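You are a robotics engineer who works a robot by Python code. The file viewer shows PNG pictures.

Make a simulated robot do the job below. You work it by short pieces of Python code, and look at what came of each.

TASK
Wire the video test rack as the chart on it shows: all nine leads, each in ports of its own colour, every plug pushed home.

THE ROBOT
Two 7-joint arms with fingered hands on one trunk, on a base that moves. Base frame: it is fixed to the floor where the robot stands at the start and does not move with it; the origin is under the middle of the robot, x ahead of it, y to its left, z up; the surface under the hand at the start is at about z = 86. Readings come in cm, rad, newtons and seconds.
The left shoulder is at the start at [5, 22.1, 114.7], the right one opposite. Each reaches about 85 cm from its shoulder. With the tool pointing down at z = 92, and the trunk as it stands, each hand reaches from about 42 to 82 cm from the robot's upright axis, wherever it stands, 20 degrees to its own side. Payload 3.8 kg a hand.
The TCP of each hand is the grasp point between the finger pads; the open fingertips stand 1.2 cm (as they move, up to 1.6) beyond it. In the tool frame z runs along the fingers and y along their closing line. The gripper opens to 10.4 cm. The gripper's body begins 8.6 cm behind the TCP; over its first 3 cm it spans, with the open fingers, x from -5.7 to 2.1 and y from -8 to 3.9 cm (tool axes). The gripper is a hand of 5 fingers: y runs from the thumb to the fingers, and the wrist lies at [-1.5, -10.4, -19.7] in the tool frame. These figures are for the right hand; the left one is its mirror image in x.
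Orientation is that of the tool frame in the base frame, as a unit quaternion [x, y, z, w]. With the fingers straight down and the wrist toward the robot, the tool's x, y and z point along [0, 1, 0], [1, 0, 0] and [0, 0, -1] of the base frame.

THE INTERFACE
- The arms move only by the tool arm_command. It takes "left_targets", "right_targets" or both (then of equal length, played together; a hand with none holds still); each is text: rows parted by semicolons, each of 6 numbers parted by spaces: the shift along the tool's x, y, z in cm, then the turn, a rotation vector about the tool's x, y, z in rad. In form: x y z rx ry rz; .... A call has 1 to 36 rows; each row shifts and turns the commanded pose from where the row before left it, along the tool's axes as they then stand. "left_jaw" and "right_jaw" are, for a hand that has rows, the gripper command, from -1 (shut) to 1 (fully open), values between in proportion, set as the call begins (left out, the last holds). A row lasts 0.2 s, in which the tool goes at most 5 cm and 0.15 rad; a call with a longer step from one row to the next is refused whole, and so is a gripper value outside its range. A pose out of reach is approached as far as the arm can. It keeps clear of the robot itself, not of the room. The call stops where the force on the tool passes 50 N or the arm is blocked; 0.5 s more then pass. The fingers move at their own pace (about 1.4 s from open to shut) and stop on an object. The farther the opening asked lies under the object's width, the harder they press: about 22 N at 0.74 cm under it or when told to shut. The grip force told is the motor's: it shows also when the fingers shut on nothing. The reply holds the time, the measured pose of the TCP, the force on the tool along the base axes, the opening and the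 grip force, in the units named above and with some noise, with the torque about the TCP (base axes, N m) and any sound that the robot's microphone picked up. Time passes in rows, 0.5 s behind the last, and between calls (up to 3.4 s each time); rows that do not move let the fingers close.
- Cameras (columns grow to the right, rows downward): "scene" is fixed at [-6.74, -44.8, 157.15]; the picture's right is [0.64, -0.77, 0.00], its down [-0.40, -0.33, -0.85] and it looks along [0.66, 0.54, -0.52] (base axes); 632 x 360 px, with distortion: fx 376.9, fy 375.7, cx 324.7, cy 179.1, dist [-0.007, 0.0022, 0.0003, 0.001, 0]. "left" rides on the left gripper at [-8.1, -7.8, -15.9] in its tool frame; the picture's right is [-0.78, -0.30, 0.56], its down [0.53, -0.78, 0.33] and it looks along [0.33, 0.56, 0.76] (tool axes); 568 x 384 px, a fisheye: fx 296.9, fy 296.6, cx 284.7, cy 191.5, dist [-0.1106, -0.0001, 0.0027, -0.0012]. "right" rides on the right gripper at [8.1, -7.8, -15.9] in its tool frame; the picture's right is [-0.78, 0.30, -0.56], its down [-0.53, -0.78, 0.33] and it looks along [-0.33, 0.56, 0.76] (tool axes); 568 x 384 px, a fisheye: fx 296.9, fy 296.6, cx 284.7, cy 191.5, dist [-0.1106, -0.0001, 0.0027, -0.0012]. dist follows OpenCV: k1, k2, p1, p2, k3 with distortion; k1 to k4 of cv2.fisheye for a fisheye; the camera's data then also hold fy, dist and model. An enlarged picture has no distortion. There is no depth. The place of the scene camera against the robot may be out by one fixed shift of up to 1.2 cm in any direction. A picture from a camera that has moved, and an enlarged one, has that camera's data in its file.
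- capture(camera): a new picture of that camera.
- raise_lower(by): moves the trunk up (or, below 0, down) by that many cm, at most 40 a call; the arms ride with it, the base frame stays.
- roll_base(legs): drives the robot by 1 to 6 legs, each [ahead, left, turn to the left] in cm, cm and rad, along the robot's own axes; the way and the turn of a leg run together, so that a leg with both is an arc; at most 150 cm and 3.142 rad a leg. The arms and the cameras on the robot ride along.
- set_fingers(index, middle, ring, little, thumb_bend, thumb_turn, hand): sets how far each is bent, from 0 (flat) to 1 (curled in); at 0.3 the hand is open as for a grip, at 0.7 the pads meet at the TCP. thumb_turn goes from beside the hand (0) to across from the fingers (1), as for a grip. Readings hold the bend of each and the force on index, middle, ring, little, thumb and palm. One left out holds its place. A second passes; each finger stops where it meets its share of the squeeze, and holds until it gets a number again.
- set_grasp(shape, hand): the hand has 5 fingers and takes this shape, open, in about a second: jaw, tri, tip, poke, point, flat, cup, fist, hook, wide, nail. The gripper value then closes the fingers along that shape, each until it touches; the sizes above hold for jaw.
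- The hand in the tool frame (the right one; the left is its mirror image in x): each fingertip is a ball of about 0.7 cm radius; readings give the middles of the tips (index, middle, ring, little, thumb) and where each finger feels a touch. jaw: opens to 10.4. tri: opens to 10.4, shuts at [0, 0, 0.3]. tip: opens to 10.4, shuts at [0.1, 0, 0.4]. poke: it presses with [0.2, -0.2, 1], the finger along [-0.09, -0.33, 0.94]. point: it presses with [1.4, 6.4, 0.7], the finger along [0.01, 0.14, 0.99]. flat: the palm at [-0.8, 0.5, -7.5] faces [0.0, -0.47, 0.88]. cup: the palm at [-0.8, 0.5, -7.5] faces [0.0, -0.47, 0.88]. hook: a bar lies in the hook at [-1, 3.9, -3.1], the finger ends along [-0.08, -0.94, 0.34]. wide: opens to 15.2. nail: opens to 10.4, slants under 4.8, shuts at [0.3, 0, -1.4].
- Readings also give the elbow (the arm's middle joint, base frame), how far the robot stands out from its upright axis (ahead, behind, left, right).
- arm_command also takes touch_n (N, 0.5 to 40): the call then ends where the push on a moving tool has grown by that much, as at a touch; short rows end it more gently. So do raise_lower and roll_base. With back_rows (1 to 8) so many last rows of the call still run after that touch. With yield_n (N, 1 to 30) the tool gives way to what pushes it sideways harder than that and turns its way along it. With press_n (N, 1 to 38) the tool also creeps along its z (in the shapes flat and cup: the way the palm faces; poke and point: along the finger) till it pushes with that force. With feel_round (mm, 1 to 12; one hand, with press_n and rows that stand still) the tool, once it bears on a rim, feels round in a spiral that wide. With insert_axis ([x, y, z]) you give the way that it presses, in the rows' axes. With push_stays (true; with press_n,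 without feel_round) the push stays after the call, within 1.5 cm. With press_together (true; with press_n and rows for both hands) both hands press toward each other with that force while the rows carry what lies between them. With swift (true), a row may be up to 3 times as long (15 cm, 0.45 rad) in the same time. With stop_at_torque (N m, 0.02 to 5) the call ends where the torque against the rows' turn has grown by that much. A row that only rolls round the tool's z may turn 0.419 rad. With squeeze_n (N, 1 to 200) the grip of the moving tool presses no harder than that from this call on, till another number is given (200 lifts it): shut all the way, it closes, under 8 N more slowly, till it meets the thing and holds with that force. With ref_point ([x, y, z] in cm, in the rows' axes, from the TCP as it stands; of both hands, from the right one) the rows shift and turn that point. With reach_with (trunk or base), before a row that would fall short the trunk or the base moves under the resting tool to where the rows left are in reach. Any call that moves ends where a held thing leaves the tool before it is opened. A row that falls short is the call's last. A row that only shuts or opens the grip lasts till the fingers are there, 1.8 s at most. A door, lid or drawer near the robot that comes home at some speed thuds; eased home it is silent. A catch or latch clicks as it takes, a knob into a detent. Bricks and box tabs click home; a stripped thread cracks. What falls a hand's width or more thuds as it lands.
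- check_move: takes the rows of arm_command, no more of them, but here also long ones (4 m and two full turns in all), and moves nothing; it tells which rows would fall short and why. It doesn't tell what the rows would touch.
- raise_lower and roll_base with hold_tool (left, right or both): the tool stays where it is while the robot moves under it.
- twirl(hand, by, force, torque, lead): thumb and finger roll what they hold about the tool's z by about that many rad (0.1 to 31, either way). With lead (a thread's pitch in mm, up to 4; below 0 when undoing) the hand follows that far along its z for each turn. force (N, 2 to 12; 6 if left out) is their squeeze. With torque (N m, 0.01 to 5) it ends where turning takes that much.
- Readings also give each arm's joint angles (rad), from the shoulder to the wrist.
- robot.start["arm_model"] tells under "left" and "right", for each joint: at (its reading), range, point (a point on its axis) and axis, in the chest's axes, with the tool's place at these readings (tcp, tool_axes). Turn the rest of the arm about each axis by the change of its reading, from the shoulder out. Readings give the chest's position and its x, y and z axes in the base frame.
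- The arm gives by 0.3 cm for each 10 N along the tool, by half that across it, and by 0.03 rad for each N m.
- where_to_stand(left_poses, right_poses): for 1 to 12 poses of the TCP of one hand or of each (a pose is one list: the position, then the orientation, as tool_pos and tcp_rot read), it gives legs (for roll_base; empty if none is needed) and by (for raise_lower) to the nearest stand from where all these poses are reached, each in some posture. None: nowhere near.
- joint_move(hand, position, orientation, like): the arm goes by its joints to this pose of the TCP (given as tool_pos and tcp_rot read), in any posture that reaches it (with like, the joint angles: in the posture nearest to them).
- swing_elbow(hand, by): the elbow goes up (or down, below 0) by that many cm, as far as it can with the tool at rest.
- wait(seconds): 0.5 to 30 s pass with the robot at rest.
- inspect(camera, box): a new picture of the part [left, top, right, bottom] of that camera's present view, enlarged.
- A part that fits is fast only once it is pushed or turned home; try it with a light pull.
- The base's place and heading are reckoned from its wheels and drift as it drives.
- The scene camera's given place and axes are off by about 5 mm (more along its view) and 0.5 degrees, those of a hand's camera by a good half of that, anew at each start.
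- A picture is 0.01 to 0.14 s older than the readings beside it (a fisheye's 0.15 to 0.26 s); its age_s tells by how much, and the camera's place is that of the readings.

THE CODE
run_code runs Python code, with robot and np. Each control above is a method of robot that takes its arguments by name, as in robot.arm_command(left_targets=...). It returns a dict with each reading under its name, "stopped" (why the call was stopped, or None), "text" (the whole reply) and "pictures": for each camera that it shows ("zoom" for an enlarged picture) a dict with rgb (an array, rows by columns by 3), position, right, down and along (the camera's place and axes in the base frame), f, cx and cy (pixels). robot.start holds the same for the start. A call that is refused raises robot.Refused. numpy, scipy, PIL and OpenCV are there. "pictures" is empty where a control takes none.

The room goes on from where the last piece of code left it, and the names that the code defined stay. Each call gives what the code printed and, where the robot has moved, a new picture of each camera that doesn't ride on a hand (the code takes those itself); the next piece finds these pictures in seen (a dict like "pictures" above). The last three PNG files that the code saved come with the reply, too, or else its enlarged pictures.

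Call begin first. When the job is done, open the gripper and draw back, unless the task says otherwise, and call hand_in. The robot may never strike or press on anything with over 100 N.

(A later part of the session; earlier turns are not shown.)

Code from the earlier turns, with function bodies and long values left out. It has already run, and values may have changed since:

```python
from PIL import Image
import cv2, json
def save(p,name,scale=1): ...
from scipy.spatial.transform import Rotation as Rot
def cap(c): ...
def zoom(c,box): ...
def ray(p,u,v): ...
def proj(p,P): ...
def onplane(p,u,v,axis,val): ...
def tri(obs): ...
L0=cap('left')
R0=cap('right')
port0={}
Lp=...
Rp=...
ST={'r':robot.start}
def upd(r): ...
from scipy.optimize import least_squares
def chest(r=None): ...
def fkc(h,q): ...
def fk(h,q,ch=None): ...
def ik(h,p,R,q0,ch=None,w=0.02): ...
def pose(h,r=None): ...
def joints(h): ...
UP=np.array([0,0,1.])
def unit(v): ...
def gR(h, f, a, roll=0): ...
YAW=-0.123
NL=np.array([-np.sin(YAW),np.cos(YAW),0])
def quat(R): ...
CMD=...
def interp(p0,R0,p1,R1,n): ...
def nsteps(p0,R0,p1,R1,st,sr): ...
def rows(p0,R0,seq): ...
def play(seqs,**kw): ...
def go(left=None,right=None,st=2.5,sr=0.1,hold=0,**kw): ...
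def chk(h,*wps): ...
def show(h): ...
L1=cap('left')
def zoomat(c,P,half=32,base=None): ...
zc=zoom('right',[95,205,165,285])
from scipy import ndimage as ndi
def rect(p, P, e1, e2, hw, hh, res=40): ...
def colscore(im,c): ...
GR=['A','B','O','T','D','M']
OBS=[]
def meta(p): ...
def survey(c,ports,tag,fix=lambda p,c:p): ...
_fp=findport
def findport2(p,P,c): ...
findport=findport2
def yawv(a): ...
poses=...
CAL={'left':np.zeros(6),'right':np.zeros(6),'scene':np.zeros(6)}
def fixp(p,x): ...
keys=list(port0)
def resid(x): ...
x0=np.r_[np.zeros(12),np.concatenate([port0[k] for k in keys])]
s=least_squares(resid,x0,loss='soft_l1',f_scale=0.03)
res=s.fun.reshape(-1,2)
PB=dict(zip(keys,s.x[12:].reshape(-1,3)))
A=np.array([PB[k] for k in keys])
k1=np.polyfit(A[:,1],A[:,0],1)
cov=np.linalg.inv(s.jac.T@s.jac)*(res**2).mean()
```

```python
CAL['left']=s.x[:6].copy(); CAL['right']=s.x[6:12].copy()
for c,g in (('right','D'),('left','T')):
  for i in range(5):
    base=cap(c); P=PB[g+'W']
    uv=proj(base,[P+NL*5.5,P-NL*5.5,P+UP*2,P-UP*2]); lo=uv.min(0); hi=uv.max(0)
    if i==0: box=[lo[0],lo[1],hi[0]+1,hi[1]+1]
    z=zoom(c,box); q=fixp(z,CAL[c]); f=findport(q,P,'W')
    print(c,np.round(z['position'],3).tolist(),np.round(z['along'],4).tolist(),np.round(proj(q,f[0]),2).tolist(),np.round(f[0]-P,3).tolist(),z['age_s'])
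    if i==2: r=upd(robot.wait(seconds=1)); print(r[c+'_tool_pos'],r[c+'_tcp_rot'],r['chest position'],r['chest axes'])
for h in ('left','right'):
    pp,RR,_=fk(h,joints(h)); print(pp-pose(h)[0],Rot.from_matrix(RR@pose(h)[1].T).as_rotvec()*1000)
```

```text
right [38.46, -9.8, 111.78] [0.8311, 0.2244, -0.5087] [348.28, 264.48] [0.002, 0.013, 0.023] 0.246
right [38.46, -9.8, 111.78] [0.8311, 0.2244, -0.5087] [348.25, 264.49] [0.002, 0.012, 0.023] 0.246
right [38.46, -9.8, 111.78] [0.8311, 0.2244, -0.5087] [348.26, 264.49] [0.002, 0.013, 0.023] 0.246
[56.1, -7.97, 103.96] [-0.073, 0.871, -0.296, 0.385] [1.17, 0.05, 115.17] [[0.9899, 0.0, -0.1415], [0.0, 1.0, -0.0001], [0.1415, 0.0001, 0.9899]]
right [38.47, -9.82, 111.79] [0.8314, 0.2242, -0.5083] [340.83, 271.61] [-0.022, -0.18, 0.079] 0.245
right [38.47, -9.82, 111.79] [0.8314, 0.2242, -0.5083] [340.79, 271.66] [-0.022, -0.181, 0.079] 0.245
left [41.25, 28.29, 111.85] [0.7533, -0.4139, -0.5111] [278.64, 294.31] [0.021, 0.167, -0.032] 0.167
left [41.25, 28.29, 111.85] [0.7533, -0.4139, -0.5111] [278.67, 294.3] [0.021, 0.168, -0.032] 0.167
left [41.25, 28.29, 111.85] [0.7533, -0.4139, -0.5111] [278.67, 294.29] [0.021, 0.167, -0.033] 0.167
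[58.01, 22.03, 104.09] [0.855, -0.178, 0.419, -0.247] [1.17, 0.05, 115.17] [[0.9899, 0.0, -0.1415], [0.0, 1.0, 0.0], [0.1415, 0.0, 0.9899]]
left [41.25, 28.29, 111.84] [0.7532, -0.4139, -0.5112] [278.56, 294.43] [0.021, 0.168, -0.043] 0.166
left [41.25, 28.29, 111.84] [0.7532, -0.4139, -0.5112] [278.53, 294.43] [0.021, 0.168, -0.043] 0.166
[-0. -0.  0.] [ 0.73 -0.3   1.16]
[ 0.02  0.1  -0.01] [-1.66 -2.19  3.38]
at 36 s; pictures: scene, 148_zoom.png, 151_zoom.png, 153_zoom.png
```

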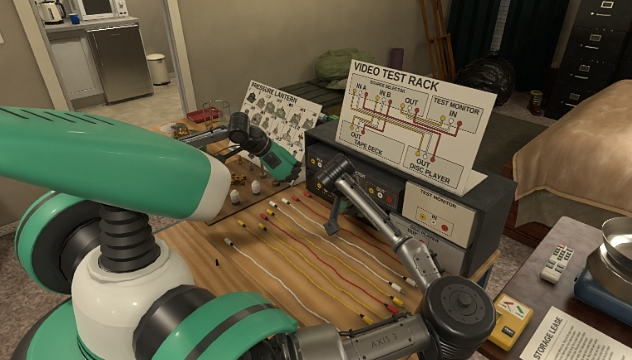

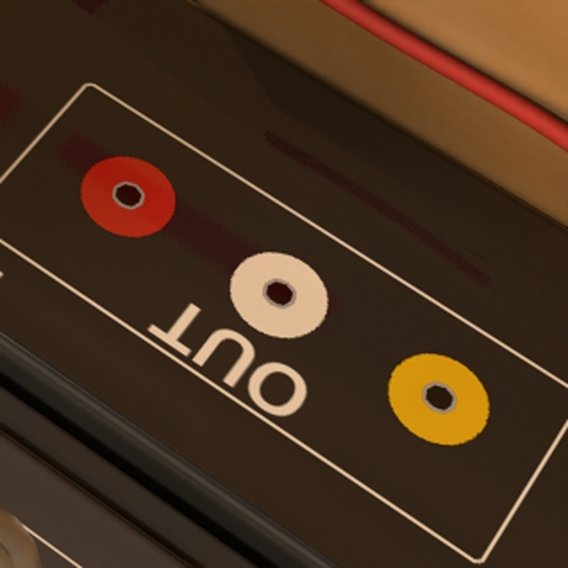

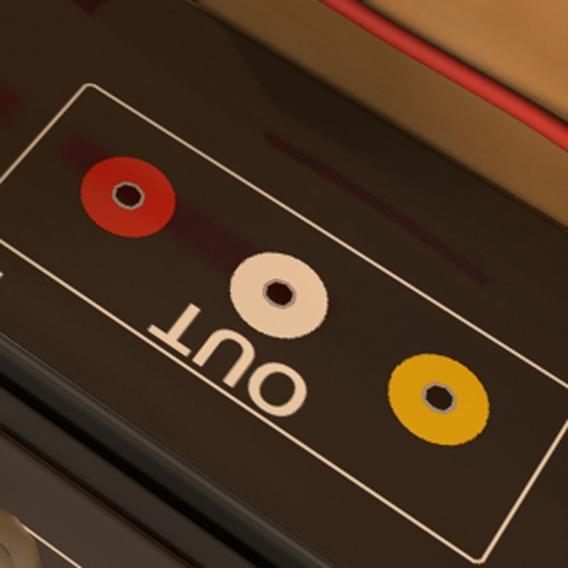

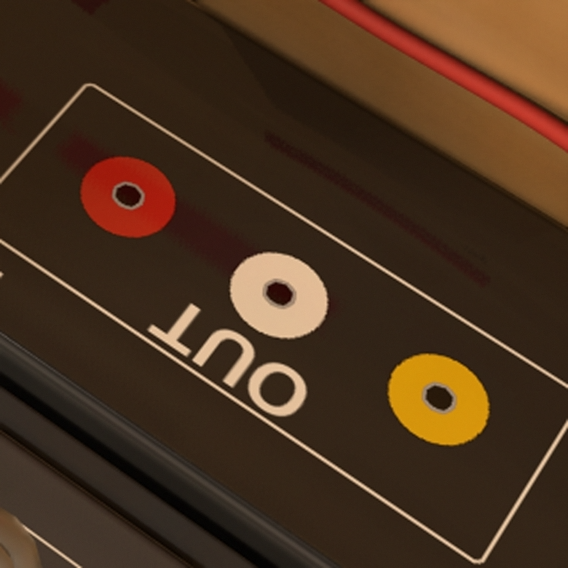

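```python
OBS.clear()
def fx(p,c): return fixp(p,CAL[c])
def settle(t=1.2): return upd(robot.wait(seconds=t))
survey('left',PB,0,fx); survey('right',PB,0,fx)
poses2=poses[::-1][1:]+[(([60,12,97],gR('left',yawv(0),40)),([58,-16,97],gR('right',yawv(0),40))),(([52,20,112],gR('left',yawv(0.2),45)),([50,-12,112],gR('right',yawv(-0.2),45))),(([58,24,106],gR('left',yawv(1.3),20)),([54,-16,106],gR('right',yawv(-1.3),20)))]
for i,(l,r_) in enumerate(poses2):
    r=go(left=l,right=r_,hold=1)
    if r['stopped']: break
    settle(1.5)
    survey('left',PB,1+i,fx); survey('right',PB,1+i,fx)
x0=np.r_[CAL['left'],CAL['right'],np.concatenate([PB[k] for k in keys])]
s=least_squares(resid,x0,loss='soft_l1',f_scale=0.02)
print('left',np.round(s.x[:6],4).tolist()); print('right',np.round(s.x[6:12],4).tolist())
res=s.fun.reshape(-1,2); print('rms',np.sqrt((res**2).mean()))
for c in ('left','right'):
    for t in range(0,8):
        idx=[i for i,o in enumerate(OBS) if o[0]==c and o[1]==t]
        if idx: print(c,t,np.round(res[idx].mean(0),3).tolist(),np.round(res[idx].std(0),3).tolist())
PB=dict(zip(keys,s.x[12:].reshape(-1,3)))
A=np.array([PB[k] for k in keys]); k1=np.polyfit(A[:,1],A[:,0],1); print(k1,-np.arctan(k1[0]))
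for k in keys: print(k,PB[k],round(PB[k][0]-np.polyval(k1,PB[k][1]),3))
save(cap('left'),'a.png',2); save(cap('right'),'b.png',2)
```

```text
left 0 11 ('MR', array([ 0.01,  0.05, -0.2 ]), np.float64(0.849984511599547), np.float64(1.0))
right 0 12 ('MR', array([-0.02, -0.17,  0.08]), np.float64(0.8608216150795055), np.float64(1.0))
left 1 9 ('TR', array([-0.01, -0.04, -0.17]), np.float64(0.8637389505870383), np.float64(1.0))
right 1 9 ('MR', array([-0.01, -0.05, -0.05]), np.float64(0.8631869648298581), np.float64(1.0))
left 2 6 ('TR', array([-0.  , -0.01, -0.06]), np.float64(0.8634254248150033), np.float64(1.0))
right 2 8 ('MW', array([0.01, 0.1 , 0.03]), np.float64(0.809304123883013), np.float64(1.0))
left 3 15 ('MR', array([-0.  , -0.03,  0.06]), np.float64(0.8504803012760911), np.float64(1.0))
right 3 10 ('MR', array([-0.  , -0.  , -0.29]), np.float64(0.8594471189796759), np.float64(1.0))
left 4 13 ('MR', array([-0.02, -0.18,  0.06]), np.float64(0.850828559280133), np.float64(1.0))
right 4 14 ('MR', array([ 0.  ,  0.01, -0.23]), np.float64(0.8587042881433671), np.float64(1.0))
left 5 7 ('MR', array([0.01, 0.12, 0.08]), np.float64(0.8474679220524873), np.float64(1.0))
right 5 11 ('MR', array([-0.01, -0.07, -0.  ]), np.float64(0.8604208716989714), np.float64(1.0))
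left 6 18 ('MR', array([-0.01, -0.09, -0.03]), np.float64(0.8530627378483274), np.float64(1.0))
right 6 18 ('MR', array([ 0.01,  0.05, -0.15]), np.float64(0.8636454961905761), np.float64(1.0))
left 7 8 ('TR', array([-0.  , -0.02, -0.01]), np.float64(0.859307887928083), np.float64(1.0))
right 7 5 ('MW', array([ 0.04,  0.28, -0.04]), np.float64(0.804580699248603), np.float64(1.0))
left [-0.1024, -0.289, 0.1127, -0.0058, 0.0032, -0.0009]
right [-0.0127, 0.0646, -0.4551, 0.0006, -0.0075, -0.0014]
rms 0.051150527382795234
left 0 [-0.041, -0.058] [0.027, 0.069]
left 1 [0.039, 0.034] [0.04, 0.018]
left 2 [-0.015, -0.041] [0.008, 0.009]
left 3 [-0.002, 0.024] [0.007, 0.012]
left 4 [0.051, 0.024] [0.019, 0.022]
left 5 [-0.013, -0.092] [0.016, 0.014]
left 6 [-0.007, -0.009] [0.024, 0.017]
left 7 [0.002, -0.016] [0.007, 0.015]
right 0 [-0.021, -0.017] [0.017, 0.018]
right 1 [0.067, 0.035] [0.034, 0.016]
right 2 [-0.097, -0.016] [0.038, 0.036]
right 3 [0.109, -0.012] [0.008, 0.005]
right 4 [0.074, 0.057] [0.036, 0.019]
right 5 [-0.051, -0.063] [0.055, 0.03]
right 6 [-0.029, -0.002] [0.024, 0.011]
right 7 [0.006, 0.02] [0.007, 0.004]
[ 0.1  70.46] -0.09952854015832166
AY [73.17 26.83 98.98] 0.038
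AW [72.84 23.65 98.99] 0.024
AR [72.49 20.46 99.  ] -0.007
BY [71.93 14.61 98.95] 0.019
BW [71.6  11.42 98.95] 0.003
BR [71.27  8.24 98.95] -0.009
OY [70.63  2.36 98.98] -0.064
OW [70.31 -0.81 98.98] -0.064
OR [70.02 -3.99 98.97] -0.035
TY [72.86 24.05 90.8 ] 0.006
TW [72.54 20.87 90.8 ] -0.003
TR [72.21 17.69 90.8 ] -0.014
DY [69.55 -9.26 90.75] 0.021
DW [ 69.23 -12.45  90.75] 0.019
DR [ 68.92 -15.65  90.73] 0.029
MY [ 69.   -14.75  98.96] 0.018
MW [ 68.68 -17.93  98.96] 0.012
MR [ 68.36 -21.12  98.95] 0.009
at 60 s; pictures: scene, a.png, b.png
```

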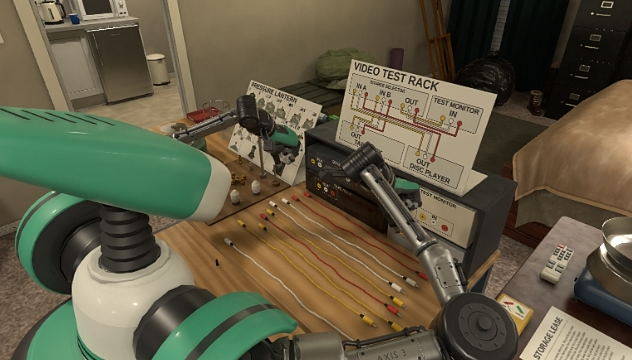

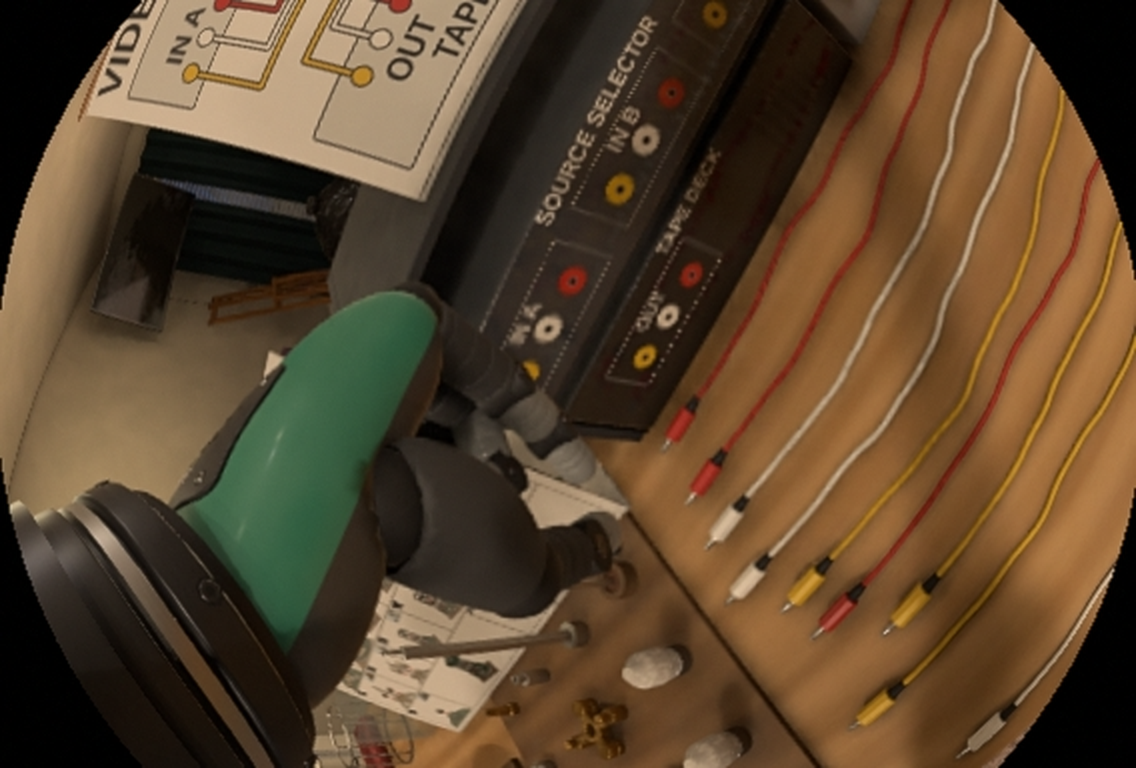

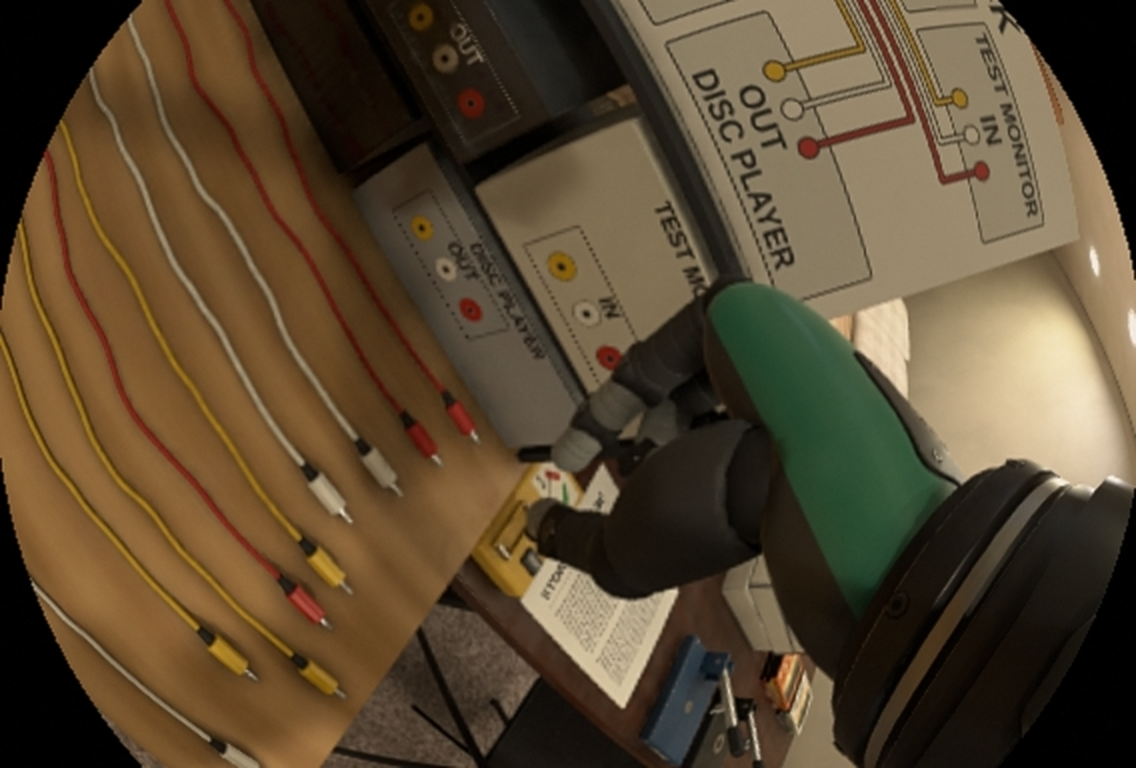

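```python
CAL['left']=s.x[:6].copy(); CAL['right']=s.x[6:12].copy()
YAW=-0.100; NF=np.array([np.cos(YAW),np.sin(YAW),0]); NL=np.array([-np.sin(YAW),np.cos(YAW),0])
D0=np.mean([PB[k]@NF for k in keys])
PORT={k:PB[k]+NF*(D0-PB[k]@NF) for k in keys}
for k in keys: PORT[k][2]=98.96 if PB[k][2]>95 else 90.77
def rk(P): P=np.array(P); return np.array([P@NF-D0,P@NL,P[2]])
def W(d,l,z): return NF*(d+D0)+NL*l+UP*z
print(D0,{k:round(PORT[k]@NL,2) for k in keys})
def capf(c): return fx(cap(c),c)
def zoomP(c,pts,pad=4,base=None):
    base=base or capf(c); uv=np.atleast_2d(proj(base,pts)); lo=uv.min(0)-pad; hi=uv.max(0)+pad
    H,Wd=base['rgb'].shape[:2]
    lo=np.maximum(lo,0); hi=np.minimum(hi,[Wd,H])
    return fx(zoom(c,[lo[0],lo[1],np.ceil(hi[0]),np.ceil(hi[1])]),c)
def grid(im,Wp,e1,e2,step=1,col=(0,255,255)):
    im=im.copy(); a=Wp[0]@e1; b=Wp[:,0]@e2
    for v in np.arange(np.ceil(a.min()/step)*step,a.max(),step):
        x=int(np.argmin(abs(a-v))); im[::6,x]=col; cv2.putText(im,'%g'%v,(x+2,12),0,0.4,col,1)
    for v in np.arange(np.ceil(b.min()/step)*step,b.max(),step):
        y=int(np.argmin(abs(b-v))); im[y,::6]=col; cv2.putText(im,'%g'%v,(2,y-2),0,0.4,col,1)
    return im
Pc=np.array([58.5,-18.5,87])
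z2=zoomP('right',[Pc+[5,0,0],Pc-[5,0,0],Pc+[0,4,0],Pc-[0,4,0]])
z1=fx(zc,'right')
ims=[]
for z in (z1,z2):
    im,Wp=rect(z,Pc,np.array([0,-1.,0]),np.array([1.,0,0]),4.5,7,60); ims.append(grid(im,Wp,np.array([0,1,0]),np.array([1,0,0])))
Image.fromarray(np.hstack(ims)).save('a.png'); save(z2,'b.png',2)
```

```text
70.10214109536494 {'AY': np.float64(34.0), 'AW': np.float64(30.8), 'AR': np.float64(27.59), 'BY': np.float64(21.72), 'BW': np.float64(18.51), 'BR': np.float64(15.31), 'OY': np.float64(9.4), 'OW': np.float64(6.21), 'OR': np.float64(3.02), 'TY': np.float64(31.2), 'TW': np.float64(28.01), 'TR': np.float64(24.81), 'DY': np.float64(-2.27), 'DW': np.float64(-5.48), 'DR': np.float64(-8.69), 'MY': np.float64(-7.78), 'MW': np.float64(-10.98), 'MR': np.float64(-14.19)}
at 60 s; pictures: a.png, b.png
```

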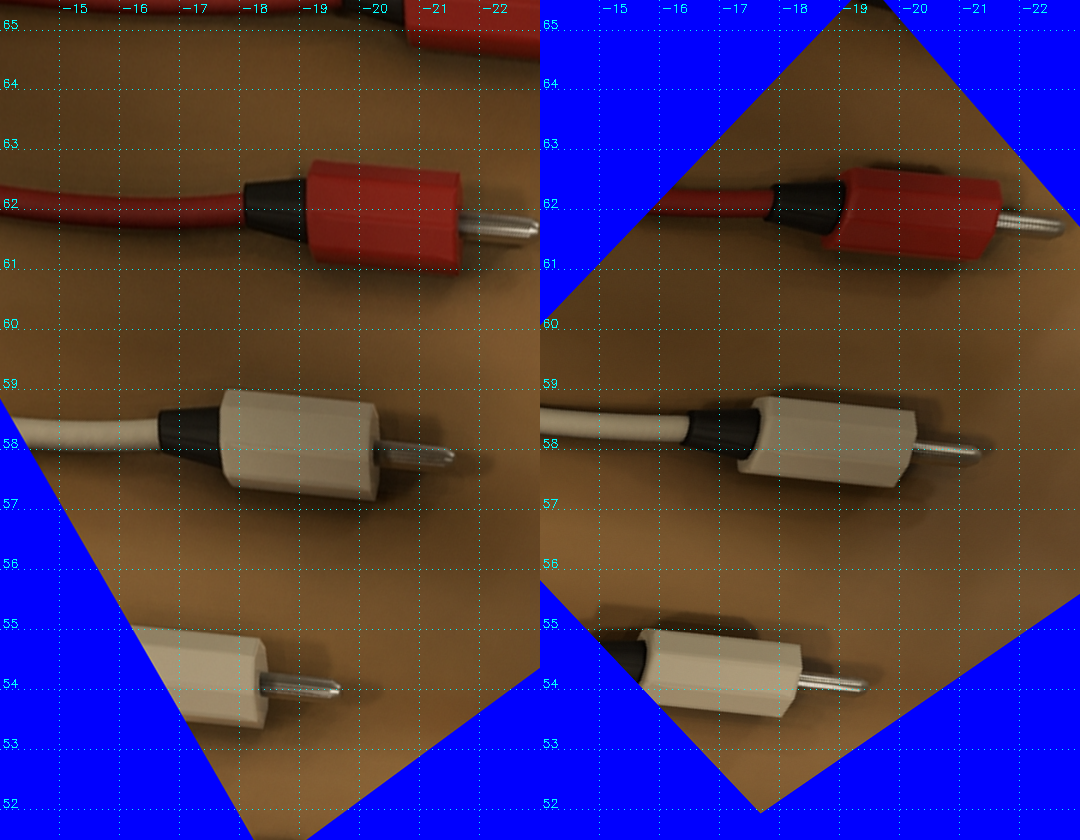

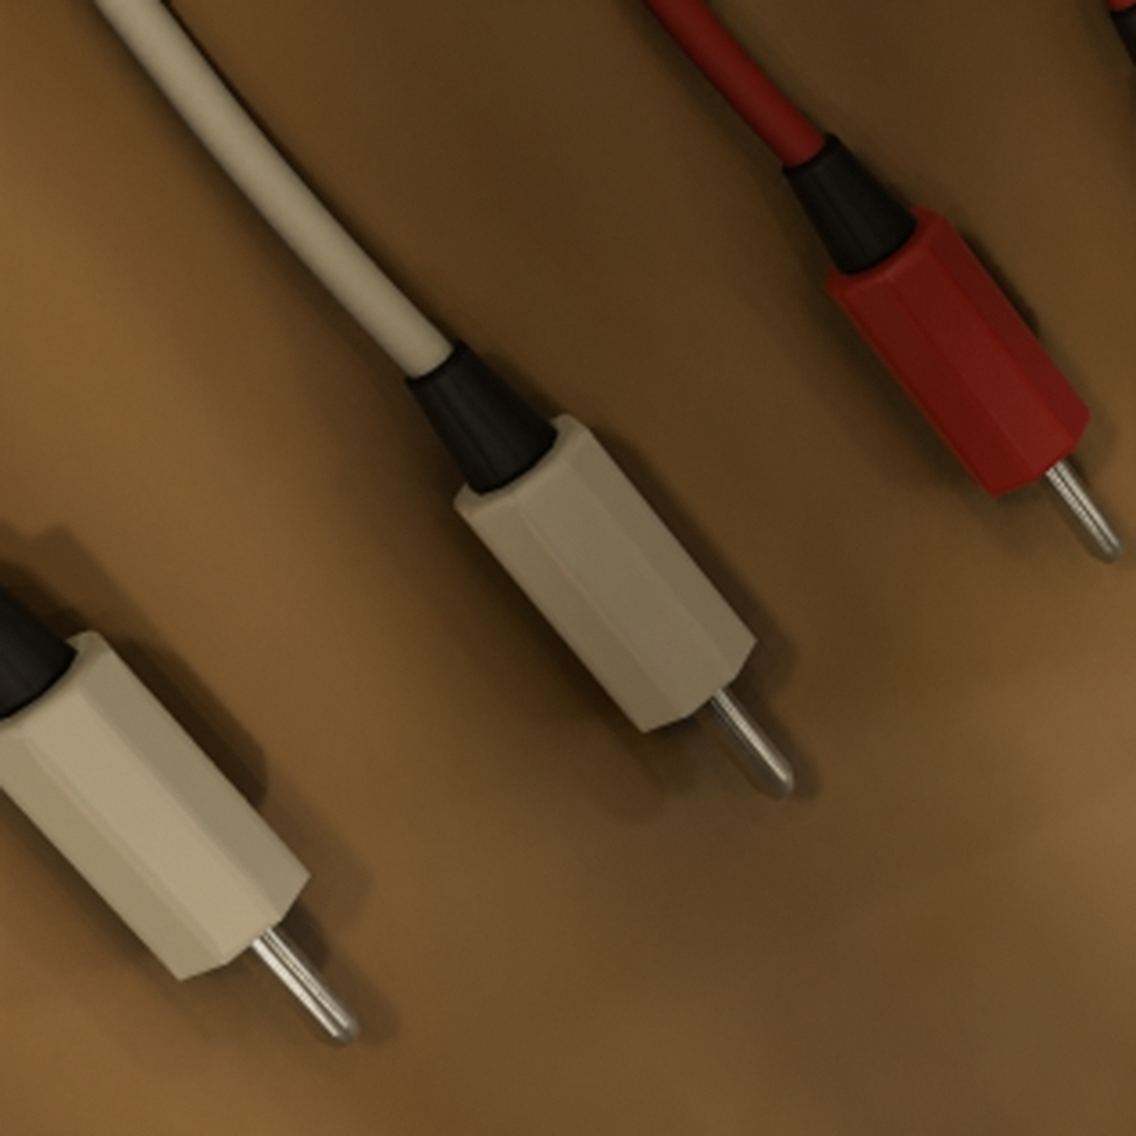

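```python
import time
r=go(left=([58,14,104],gR('left',NF,45)),right=([50,-12,104],gR('right',yawv(0.45),45)),hold=1); settle()
pl_,Rl_=pose('left')
z=zoomP('right',[pl_+NF*4,pl_-NF*20,pl_-NF*20+UP*18,pl_+UP*18,pl_-UP*2])
ims=[]
im,Wp=rect(z,pl_-NF*7+UP*8-NL*2,NF,UP,13,11,40); im=grid(im,Wp-pl_,NF,UP,2)
Image.fromarray(im).save('a.png'); print(z['position']-pl_)
save(cap('right'),'b.png',2)
```

```text
[-21.2  -39.53   5.48]
at 66 s; pictures: scene, a.png, b.png
```

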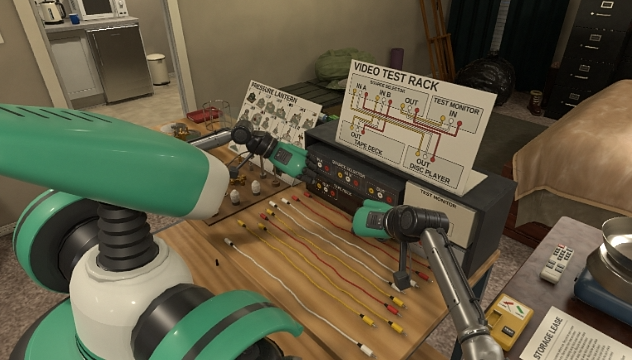

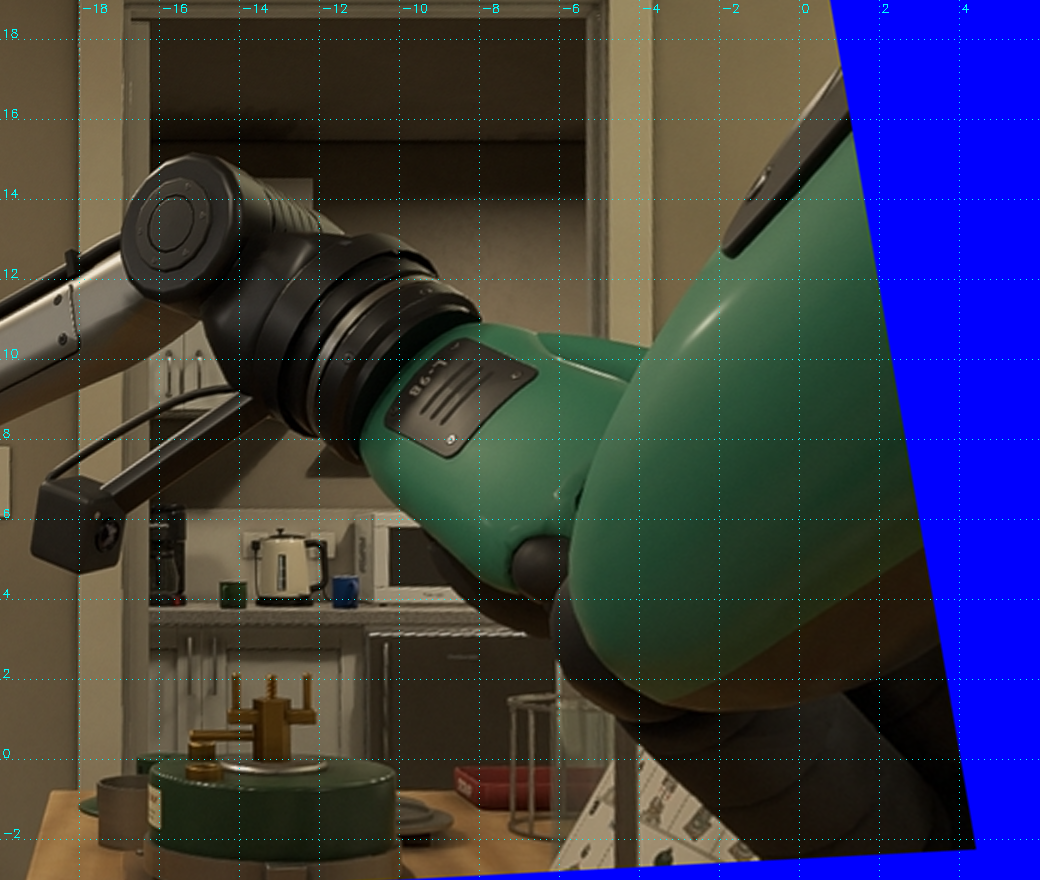

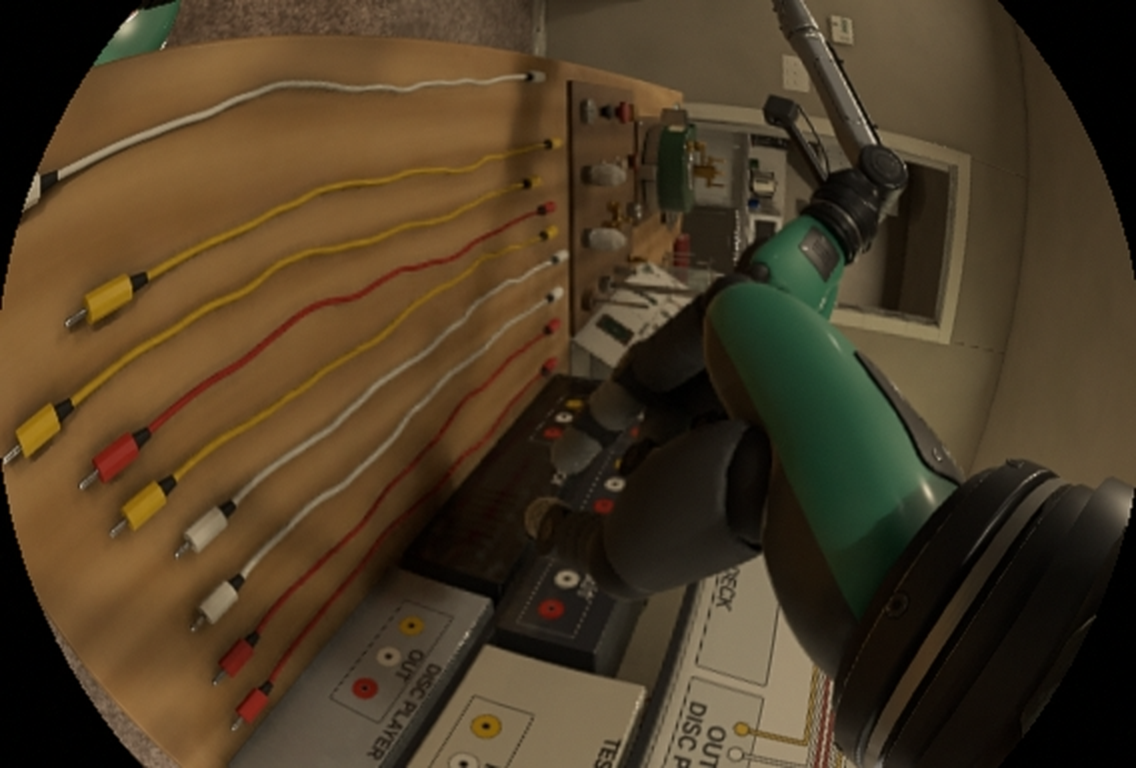

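```python
r=go(left=([50,20,97],gR('left',NF,45)),right=([58,-10,110],gR('right',yawv(0.5),40)),hold=1); settle()
pl_,Rl_=pose('left')
z=zoomP('right',[pl_+NF*3,pl_-NF*14,pl_-NF*14+UP*13,pl_+UP*13,pl_-UP*2])
im,Wp=rect(z,pl_-NF*5+UP*5-NL*2,NF,UP,9,8,55); im=grid(im,Wp-pl_,NF,UP,1)
Image.fromarray(im).save('a.png'); print(z['position']-pl_)
save(cap('right'),'b.png',2)
```

```text
[ -3.86 -44.24  19.96]
at 69 s; pictures: scene, a.png, b.png
```

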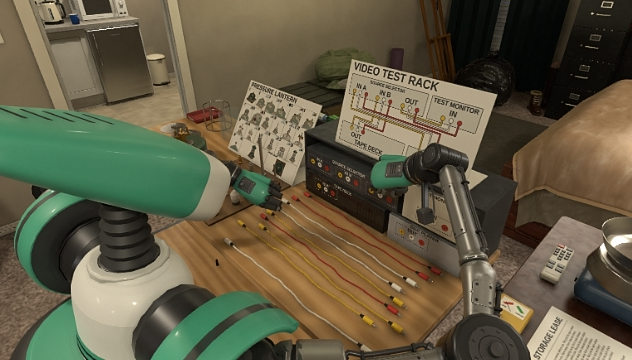

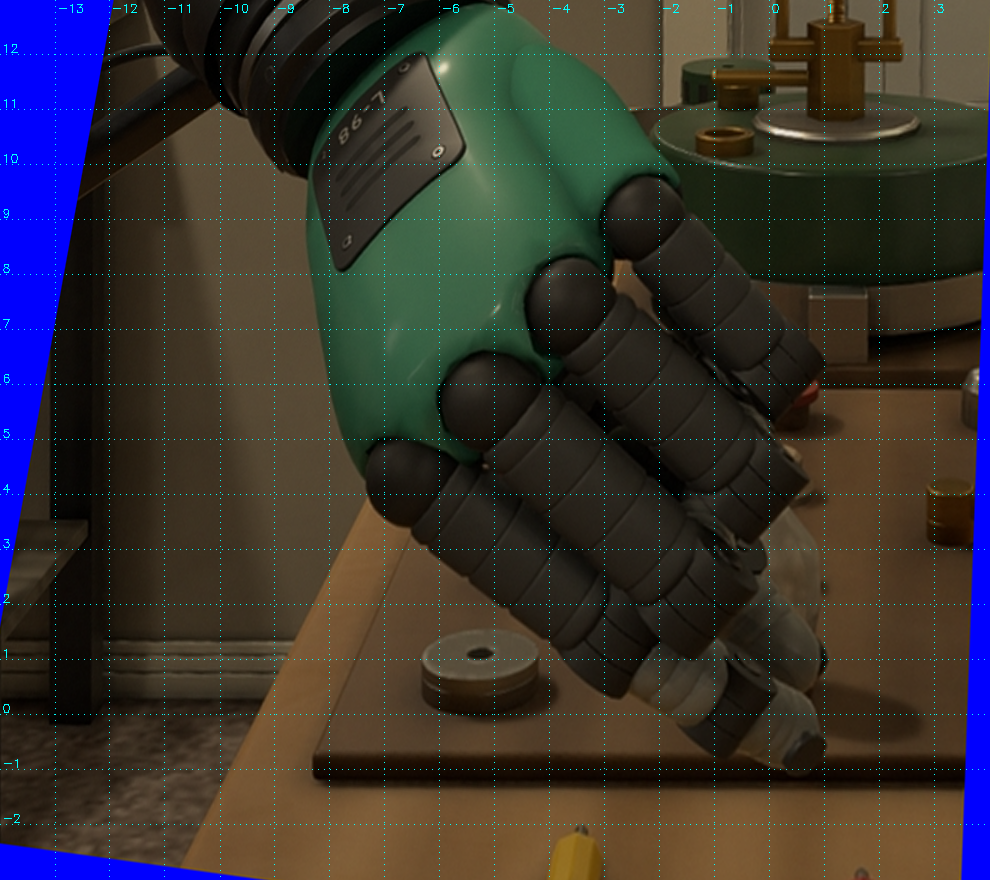

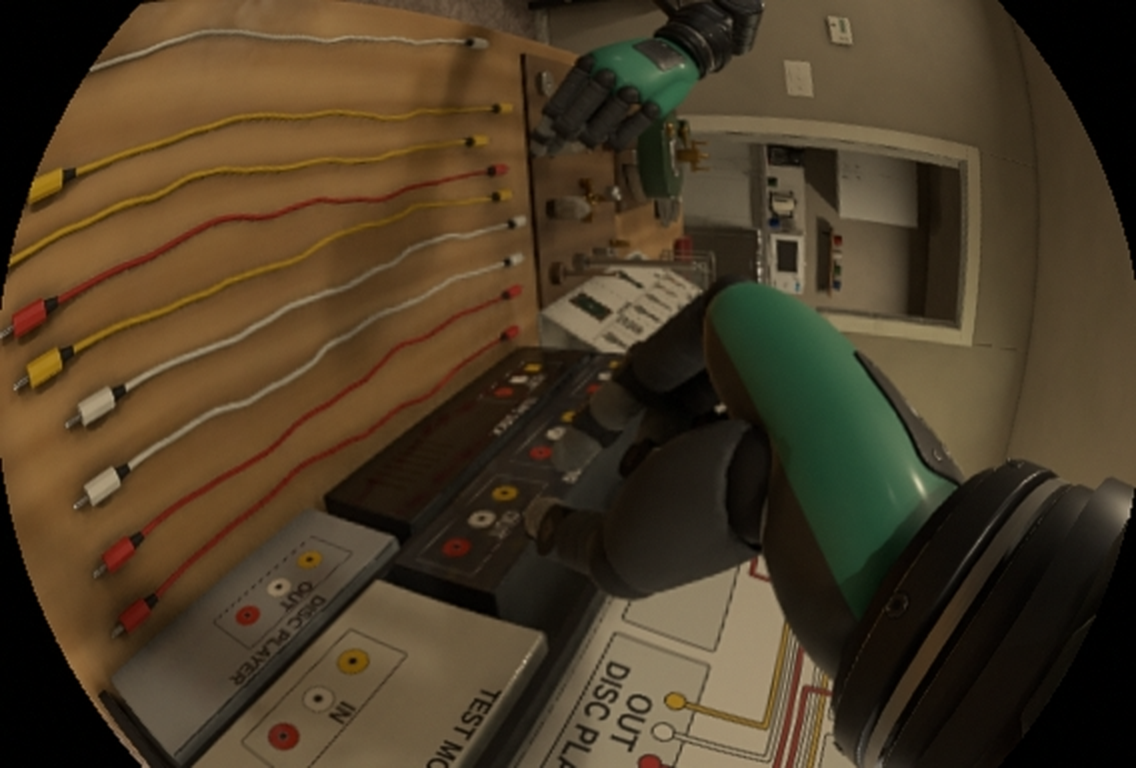

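```python
BL=2.5; PIN=1.35; BR_=0.63
def basis(f):
    f=unit(f); a=unit(np.cross(UP,f)) if abs(f[2])<0.95 else unit(np.cross([1,0,0],f)); return a,np.cross(f,a)
TH=np.linspace(0,2*np.pi,24,endpoint=False)
def cylpts(F,f,t0,t1,r0,r1=None):
    a,b=basis(f); c=np.cos(TH)[:,None]*a+np.sin(TH)[:,None]*b; r1=r0 if r1 is None else r1
    return np.vstack([F+f*t0+c*r0,F+f*t1+c*r1])
def hull(uv):
    i=cv2.convexHull(uv.astype(np.float32),returnPoints=False)[:,0]; return uv[i]
def sdist(H,pts):
    e=np.roll(H,-1,0)-H; n=np.stack([e[:,1],-e[:,0]],1); L=np.linalg.norm(n,axis=1); ok=L>1e-6; n=n[ok]/L[ok,None]; H0=H[ok]
    if ((H.mean(0)-H0)*n).sum(1).mean()>0: n=-n
    return (pts@n.T-(H0*n).sum(1)).max(1)
def bodymask(p,c):
    f=cv2.GaussianBlur(np.asarray(p['rgb']).astype(np.float32),(0,0),0.8)+1; r,g,b=f[...,0],f[...,1],f[...,2]
    if c=='R': return (g/r<0.42)&(r>35)
    if c=='Y': return (b/r<0.2)&(g/r>0.55)&(r>50)
    return (b/r>0.56)&(r>p.get('wthr',75))
def contour(p,c,F,f):
    m=bodymask(p,c); H=hull(proj(p,cylpts(F,f,-BL,0,BR_))); sc=p['f']/((F-p['position'])@p['along'])
    m=ndi.binary_opening(m,iterations=max(1,int(0.04*sc)))
    mm=np.zeros(m.shape,np.uint8); cv2.fillConvexPoly(mm,H.round().astype(np.int32),1)
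    lab,n=ndi.label(m)
    if n==0: return None
    ov=ndi.sum(mm,lab,range(1,n+1)); ar=ndi.sum(m,lab,range(1,n+1))
    if ov.max()==0: return None
    ks=[k+1 for k in range(n) if ov[k]==ov.max() or (ov[k]>0.7*ar[k] and ov[k]>0.04*mm.sum())]
    m=ndi.binary_fill_holes(np.isin(lab,ks)); m=cv2.resize(m.astype(np.uint8),None,fx=2,fy=2,interpolation=cv2.INTER_NEAREST)
    cs,_=cv2.findContours(m,cv2.RETR_EXTERNAL,cv2.CHAIN_APPROX_NONE); cn=(np.vstack([x[:,0] for x in cs]).astype(float)-0.5)/2
    ok=(cn.min(1)>1)&(cn[:,0]<p['rgb'].shape[1]-2)&(cn[:,1]<p['rgb'].shape[0]-2); cn=cn[ok]
    return cn[::max(1,len(cn)//250)]
def draw(p,F,f,pts=None,scale=1.5):
    im=cv2.resize(np.asarray(p['rgb']).astype(np.uint8),None,fx=scale,fy=scale,interpolation=cv2.INTER_CUBIC)
    im=(255*(im/255.)**0.75).astype(np.uint8)
    for t0,t1,r0,r1 in ((-BL,0,BR_,BR_),(0,PIN,0.16,0.16),(-BL-1.05,-BL,0.25,0.42)):
        H=hull(proj(p,cylpts(F,f,t0,t1,r0,r1))); cv2.polylines(im,[(((H+.5)*scale-.5)*16).round().astype(np.int32)],True,(0,255,255),1,cv2.LINE_AA,4)
    if pts is not None:
        for u,v in pts[::2]: cv2.circle(im,(int((u+.5)*scale),int((v+.5)*scale)),1,(0,255,0),-1)
    return im
ZP=86.9
def fit_table(p,c,C,f,z=None):
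    z=z or ZP; x=np.array([C[0],C[1],np.arctan2(f[1],f[0]),BR_])
    def un(x): f=np.array([np.cos(x[2]),np.sin(x[2]),0]); return np.array([x[0],x[1],z])+f*BL/2,f
    for it in range(2):
        cn=contour(p,c,*un(x))
        if cn is None: return None
        sc=p['f']/((un(x)[0]-p['position'])@p['along'])
        if it==0:
            c0=onplane(p,*cn.mean(0),2,z); x[:2]=c0[:2]
        for fs in (0.15,0.03):
            s=least_squares(lambda x:np.r_[sdist(hull(proj(p,cylpts(*un(x),-BL,0,x[3]))),cn)/sc,(x[3]-BR_)*1],x,loss='cauchy',f_scale=fs,diff_step=1e-5); x=s.x
    F,f=un(x); return dict(F=F,f=f,r=x[3],q=np.mean(abs(s.fun)<0.06),cn=cn,C=F-f*BL/2)
# rough places of all plugs from the earlier calibrated views
LE=['R','R','W','W','Y','R','Y','Y','W']
rough={}
L1f=fx(L1,'left'); L0f=fx(L0,'left'); R0f=fx(R0,'right')
for i in range(9):
    rough['left',i+1]=onplane(L0f,Lp[i][0][0]/2-.25,Lp[i][0][1]/2-.25,2,ZP)
    rough['right',i+1]=onplane(R0f,Rp[i][1][0]/2-.25,Rp[i][1][1]/2-.25,2,ZP)
    print(i+1,LE[i],rk(rough['left',i+1]),rk(rough['right',i+1]))
SG={'left':1,'right':-1}
for h in SG:
    print(chk(h,(rough[h,2]-NF*6+UP*10,gR(h,NL*SG[h],45)),(rough[h,2]+UP*1,gR(h,NL*SG[h],45))))
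```

```text
1 R [-2.57 34.6  86.9 ] [ -2.44 -15.05  86.9 ]
2 R [-6.79 36.12 86.9 ] [ -6.24 -14.03  86.9 ]
3 W [-10.27  36.72  86.9 ] [-10.21 -12.63  86.9 ]
4 W [-14.28  38.48  86.9 ] [-14.25 -11.38  86.9 ]
5 Y [-17.76  35.33  86.9 ] [-17.7  -14.39  86.9 ]
6 R [-20.48  35.03  86.9 ] [-20.41 -14.56  86.9 ]
7 Y [-23.88  31.39  86.9 ] [-23.72 -18.5   86.9 ]
8 Y [-27.42  37.02  86.9 ] [-26.79 -12.82  86.9 ]
9 W [-34.88  32.4   86.9 ] [-32.62 -17.34  86.9 ]
every row is in reach
left fingertips at the last pose, as now bent (base frame): [[67.8, 29.8, 87.5], [65.8, 27.1, 91.8], [65.6, 27.7, 93.5], [65.6, 28.1, 94.8], [65.1, 30.1, 87.7]]
every row is in reach
right fingertips at the last pose, as now bent (base frame): [[63.4, -20.6, 87.5], [62.0, -17.6, 91.8], [61.7, -18.1, 93.5], [61.5, -18.4, 94.9], [60.7, -20.3, 87.7]]
at 69 s; pictures: scene
```

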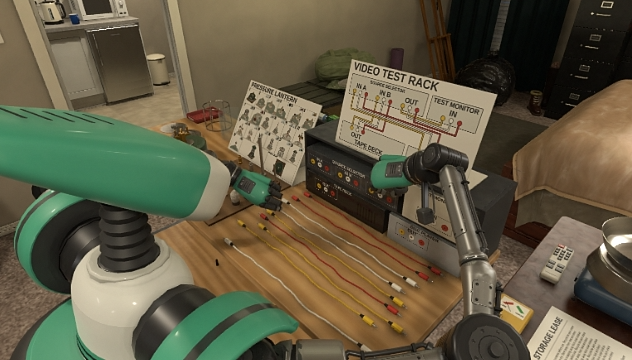

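```python
GA=45
def both(fn,**kw): return go(left=fn('left'),right=fn('right'),**kw)
r=both(lambda h:(rough[h,2]-NF*6-NL*SG[h]*3+UP*13,gR(h,NL*SG[h],GA)))
r=both(lambda h:(rough[h,2]-NF*1+UP*5.5,gR(h,NL*SG[h],GA)),left_jaw=-0.55,right_jaw=-0.55); settle()
def look_table(h,C,f,c):
    z=zoomP(h,[C+f*3.2,C-f*3.2,C+np.cross(UP,f)*2.2,C-np.cross(UP,f)*2.2])
    t=fit_table(z,c,C,f)
    if t is None: print(h,'no fit'); return None,np.asarray(z['rgb'])
    print(h,'C',rk(t['C']),'yaw',round(np.degrees(np.arctan2(t['f'][1],t['f'][0])-YAW),1),'r',round(t['r'],3),'q',round(t['q'],2))
    return t,draw(z,t['F'],t['f'],t['cn'],1)
T={}; ims=[]
for h in SG:
    show(h); T[h],im=look_table(h,rough[h,2],NL*SG[h],'R'); ims.append(im)
Image.fromarray(np.hstack(ims)).save('a.png')
def pair(name='b.png'): Image.fromarray(np.hstack([cap('left')['rgb'],cap('right')['rgb']]).astype(np.uint8)).save(name)
pair()
```

```text
left pos [65.31, 29.78, 92.14] err [-0.29  0.07 -0.26] F [-0.2, 0.14, -0.06] open 2.26 grip 0.0 ff [0.0, 0.1, 0.1, 0.0, 0.0, 0.0] q [1.258, 0.668, -1.152, 1.503, 0.257, -1.48, 0.36]
left C [-6.87 35.09 86.9 ] yaw 89.9 r 0.577 q 0.71
right pos [61.31, -20.38, 92.2] err [ 0.16 -0.15 -0.2 ] F [0.01, -0.02, 0.01] open 2.49 grip 0.1 ff [0.0, 0.0, 0.1, 0.0, 0.0, 0.0] q [1.548, 0.456, -1.567, 1.457, 0.494, -1.759, 0.777]
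right C [ -6.35 -13.97  86.9 ] yaw -88.9 r 0.583 q 0.75
at 76 s; pictures: scene, a.png, b.png
```

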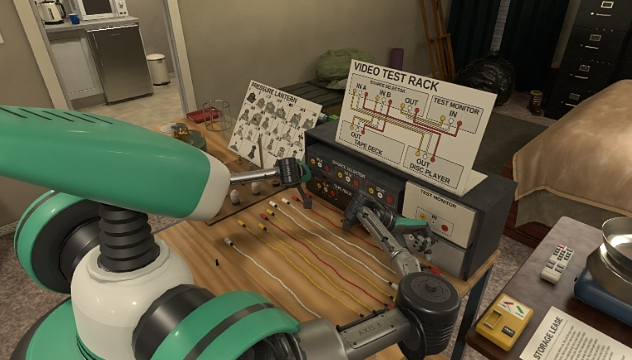

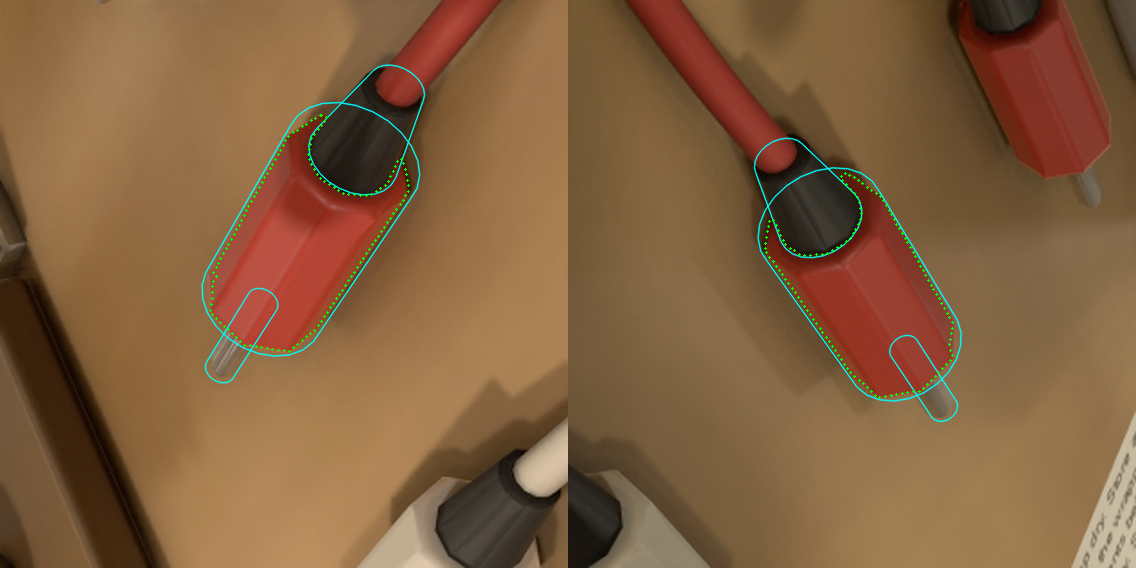

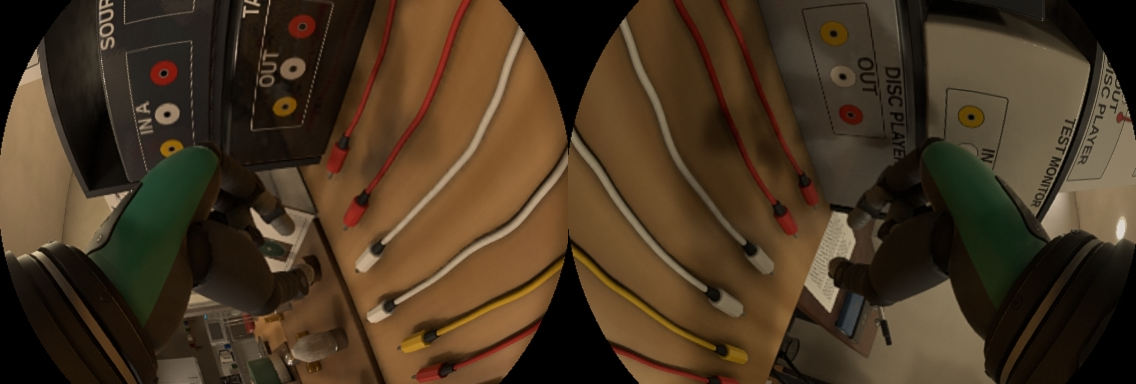

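```python
BR_=0.59
def fit_multi(ps,c,F,f,fixz=None,prior=None):
    f=unit(f); a,b=basis(f)
    def un(x): 
        g=unit(f+a*x[3]+b*x[4]); C=F-f*BL/2+x[:3]; return C+g*BL/2,g
    x=np.zeros(6); x[5]=BR_
    for it in range(2):
        cns=[contour(p,c,*un(x)) for p in ps]
        def fun(x):
            Fx,g=un(x); pts=cylpts(Fx,g,-BL,0,x[5]); out=[[(x[5]-BR_)*2]]
            for p,cn in zip(ps,cns):
                if cn is None or len(cn)==0: continue
                sc=p['f']/((Fx-p['position'])@p['along']); out.append(sdist(hull(proj(p,pts)),cn)/sc)
            if prior: out.append(prior(Fx,g))
            return np.concatenate(out)
        for fs in (0.12,0.025):
            s=least_squares(fun,x,loss='cauchy',f_scale=fs,x_scale=[1,1,1,.5,.5,1],diff_step=None); x=s.x
    Fx,g=un(x); return dict(F=Fx,f=g,r=x[5],q=np.mean(abs(s.fun)<0.05),cns=cns,C=Fx-g*BL/2)
def fine(tg,tol=0.04,n=3,**kw):
    # tg: hand -> (p,R) wanted as measured
    for i in range(n):
        cor={}
        for h,(p,R) in tg.items():
            pm,Rm=pose(h); e=p-pm; er=Rot.from_matrix(R@Rm.T).as_rotvec()
            if np.linalg.norm(e)>tol or np.linalg.norm(er)>0.012: cor[h]=(CMD[h][0]+e,Rot.from_rotvec(er).as_matrix()@CMD[h][1])
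        if not cor: break
        r=go(**cor,hold=2,st=1.0,**kw)
        if r['stopped']: break
    return {h:np.round(tg[h][0]-pose(h)[0],2) for h in tg}
def plugbox(C,f): return [C+f*3.2,C-f*3.2,C+np.cross(UP,f)*2.2,C-np.cross(UP,f)*2.2,C+UP*1.5]
V={h:[zoomP(h,plugbox(T[h]['C'],T[h]['f']))] for h in SG}
r=both(lambda h:(T[h]['C']-NF*3-T[h]['f']*5+UP*14,gR(h,NL*SG[h],30))); settle()
for h in SG: V[h].append(zoomP(h,plugbox(T[h]['C'],T[h]['f'])))
r=both(lambda h:(T[h]['C']+UP*2.8,gR(h,T[h]['f'],GA))); settle()
for h in SG: V[h].append(zoomP(h,plugbox(T[h]['C'],T[h]['f'])))
ims=[]
for h in SG:
    t=fit_multi(V[h],'R',T[h]['F'],T[h]['f']); print(h,rk(t['C']),t['f'],t['r'],t['q'])
    for z in V[h]: 
        u=fit_table(z,'R',T[h]['C'],T[h]['f']); print('   ',rk(u['C']),np.degrees(np.arctan2(u['f'][1],u['f'][0])-YAW),u['r'])
    ims.append(np.hstack([draw(z,t['F'],t['f'],cn,0.7) for z,cn in zip(V[h],t['cns'])])); show(h)
Image.fromarray(np.vstack(ims)).save('a.png')
```

```text
left [-6.66 35.76 86.51] [ 0.11  0.99 -0.04] 0.5814324494126082 0.49516908212560384
    [-6.87 35.09 86.9 ] 89.92833818634928 0.5769388200785337
    [-6.83 35.38 86.9 ] 90.45335200167217 0.5696025801200427
    [-7.12 34.89 86.9 ] 89.64720224503088 0.5008001225049423
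left pos [66.3, 28.69, 89.66] err [-0.12  0.09 -0.04] F [-0.19, -0.15, -0.29] open 2.29 grip 0.1 ff [0.0, 0.1, 0.0, 0.0, 0.0, 0.0] q [1.236, 0.609, -1.164, 1.421, 0.222, -1.442, 0.386]
right [ -6.34 -14.    86.89] [-0.07 -1.   -0.04] 0.5848654813039385 0.6425855513307985
    [ -6.35 -13.96  86.9 ] -88.99882658269135 0.5855143605396897
    [ -6.34 -13.89  86.9 ] -89.81974307026026 0.5771992550449636
    [ -6.41 -14.02  86.9 ] -89.73225907689805 0.5405671413186561
right pos [62.16, -20.48, 89.67] err [ 0.12 -0.21 -0.03] F [-0.06, -0.27, -0.09] open 2.49 grip 0.0 ff [0.0, 0.0, 0.0, 0.0, 0.0, 0.0] q [1.511, 0.445, -1.585, 1.407, 0.468, -1.691, 0.784]
at 81 s; pictures: scene, a.png
```

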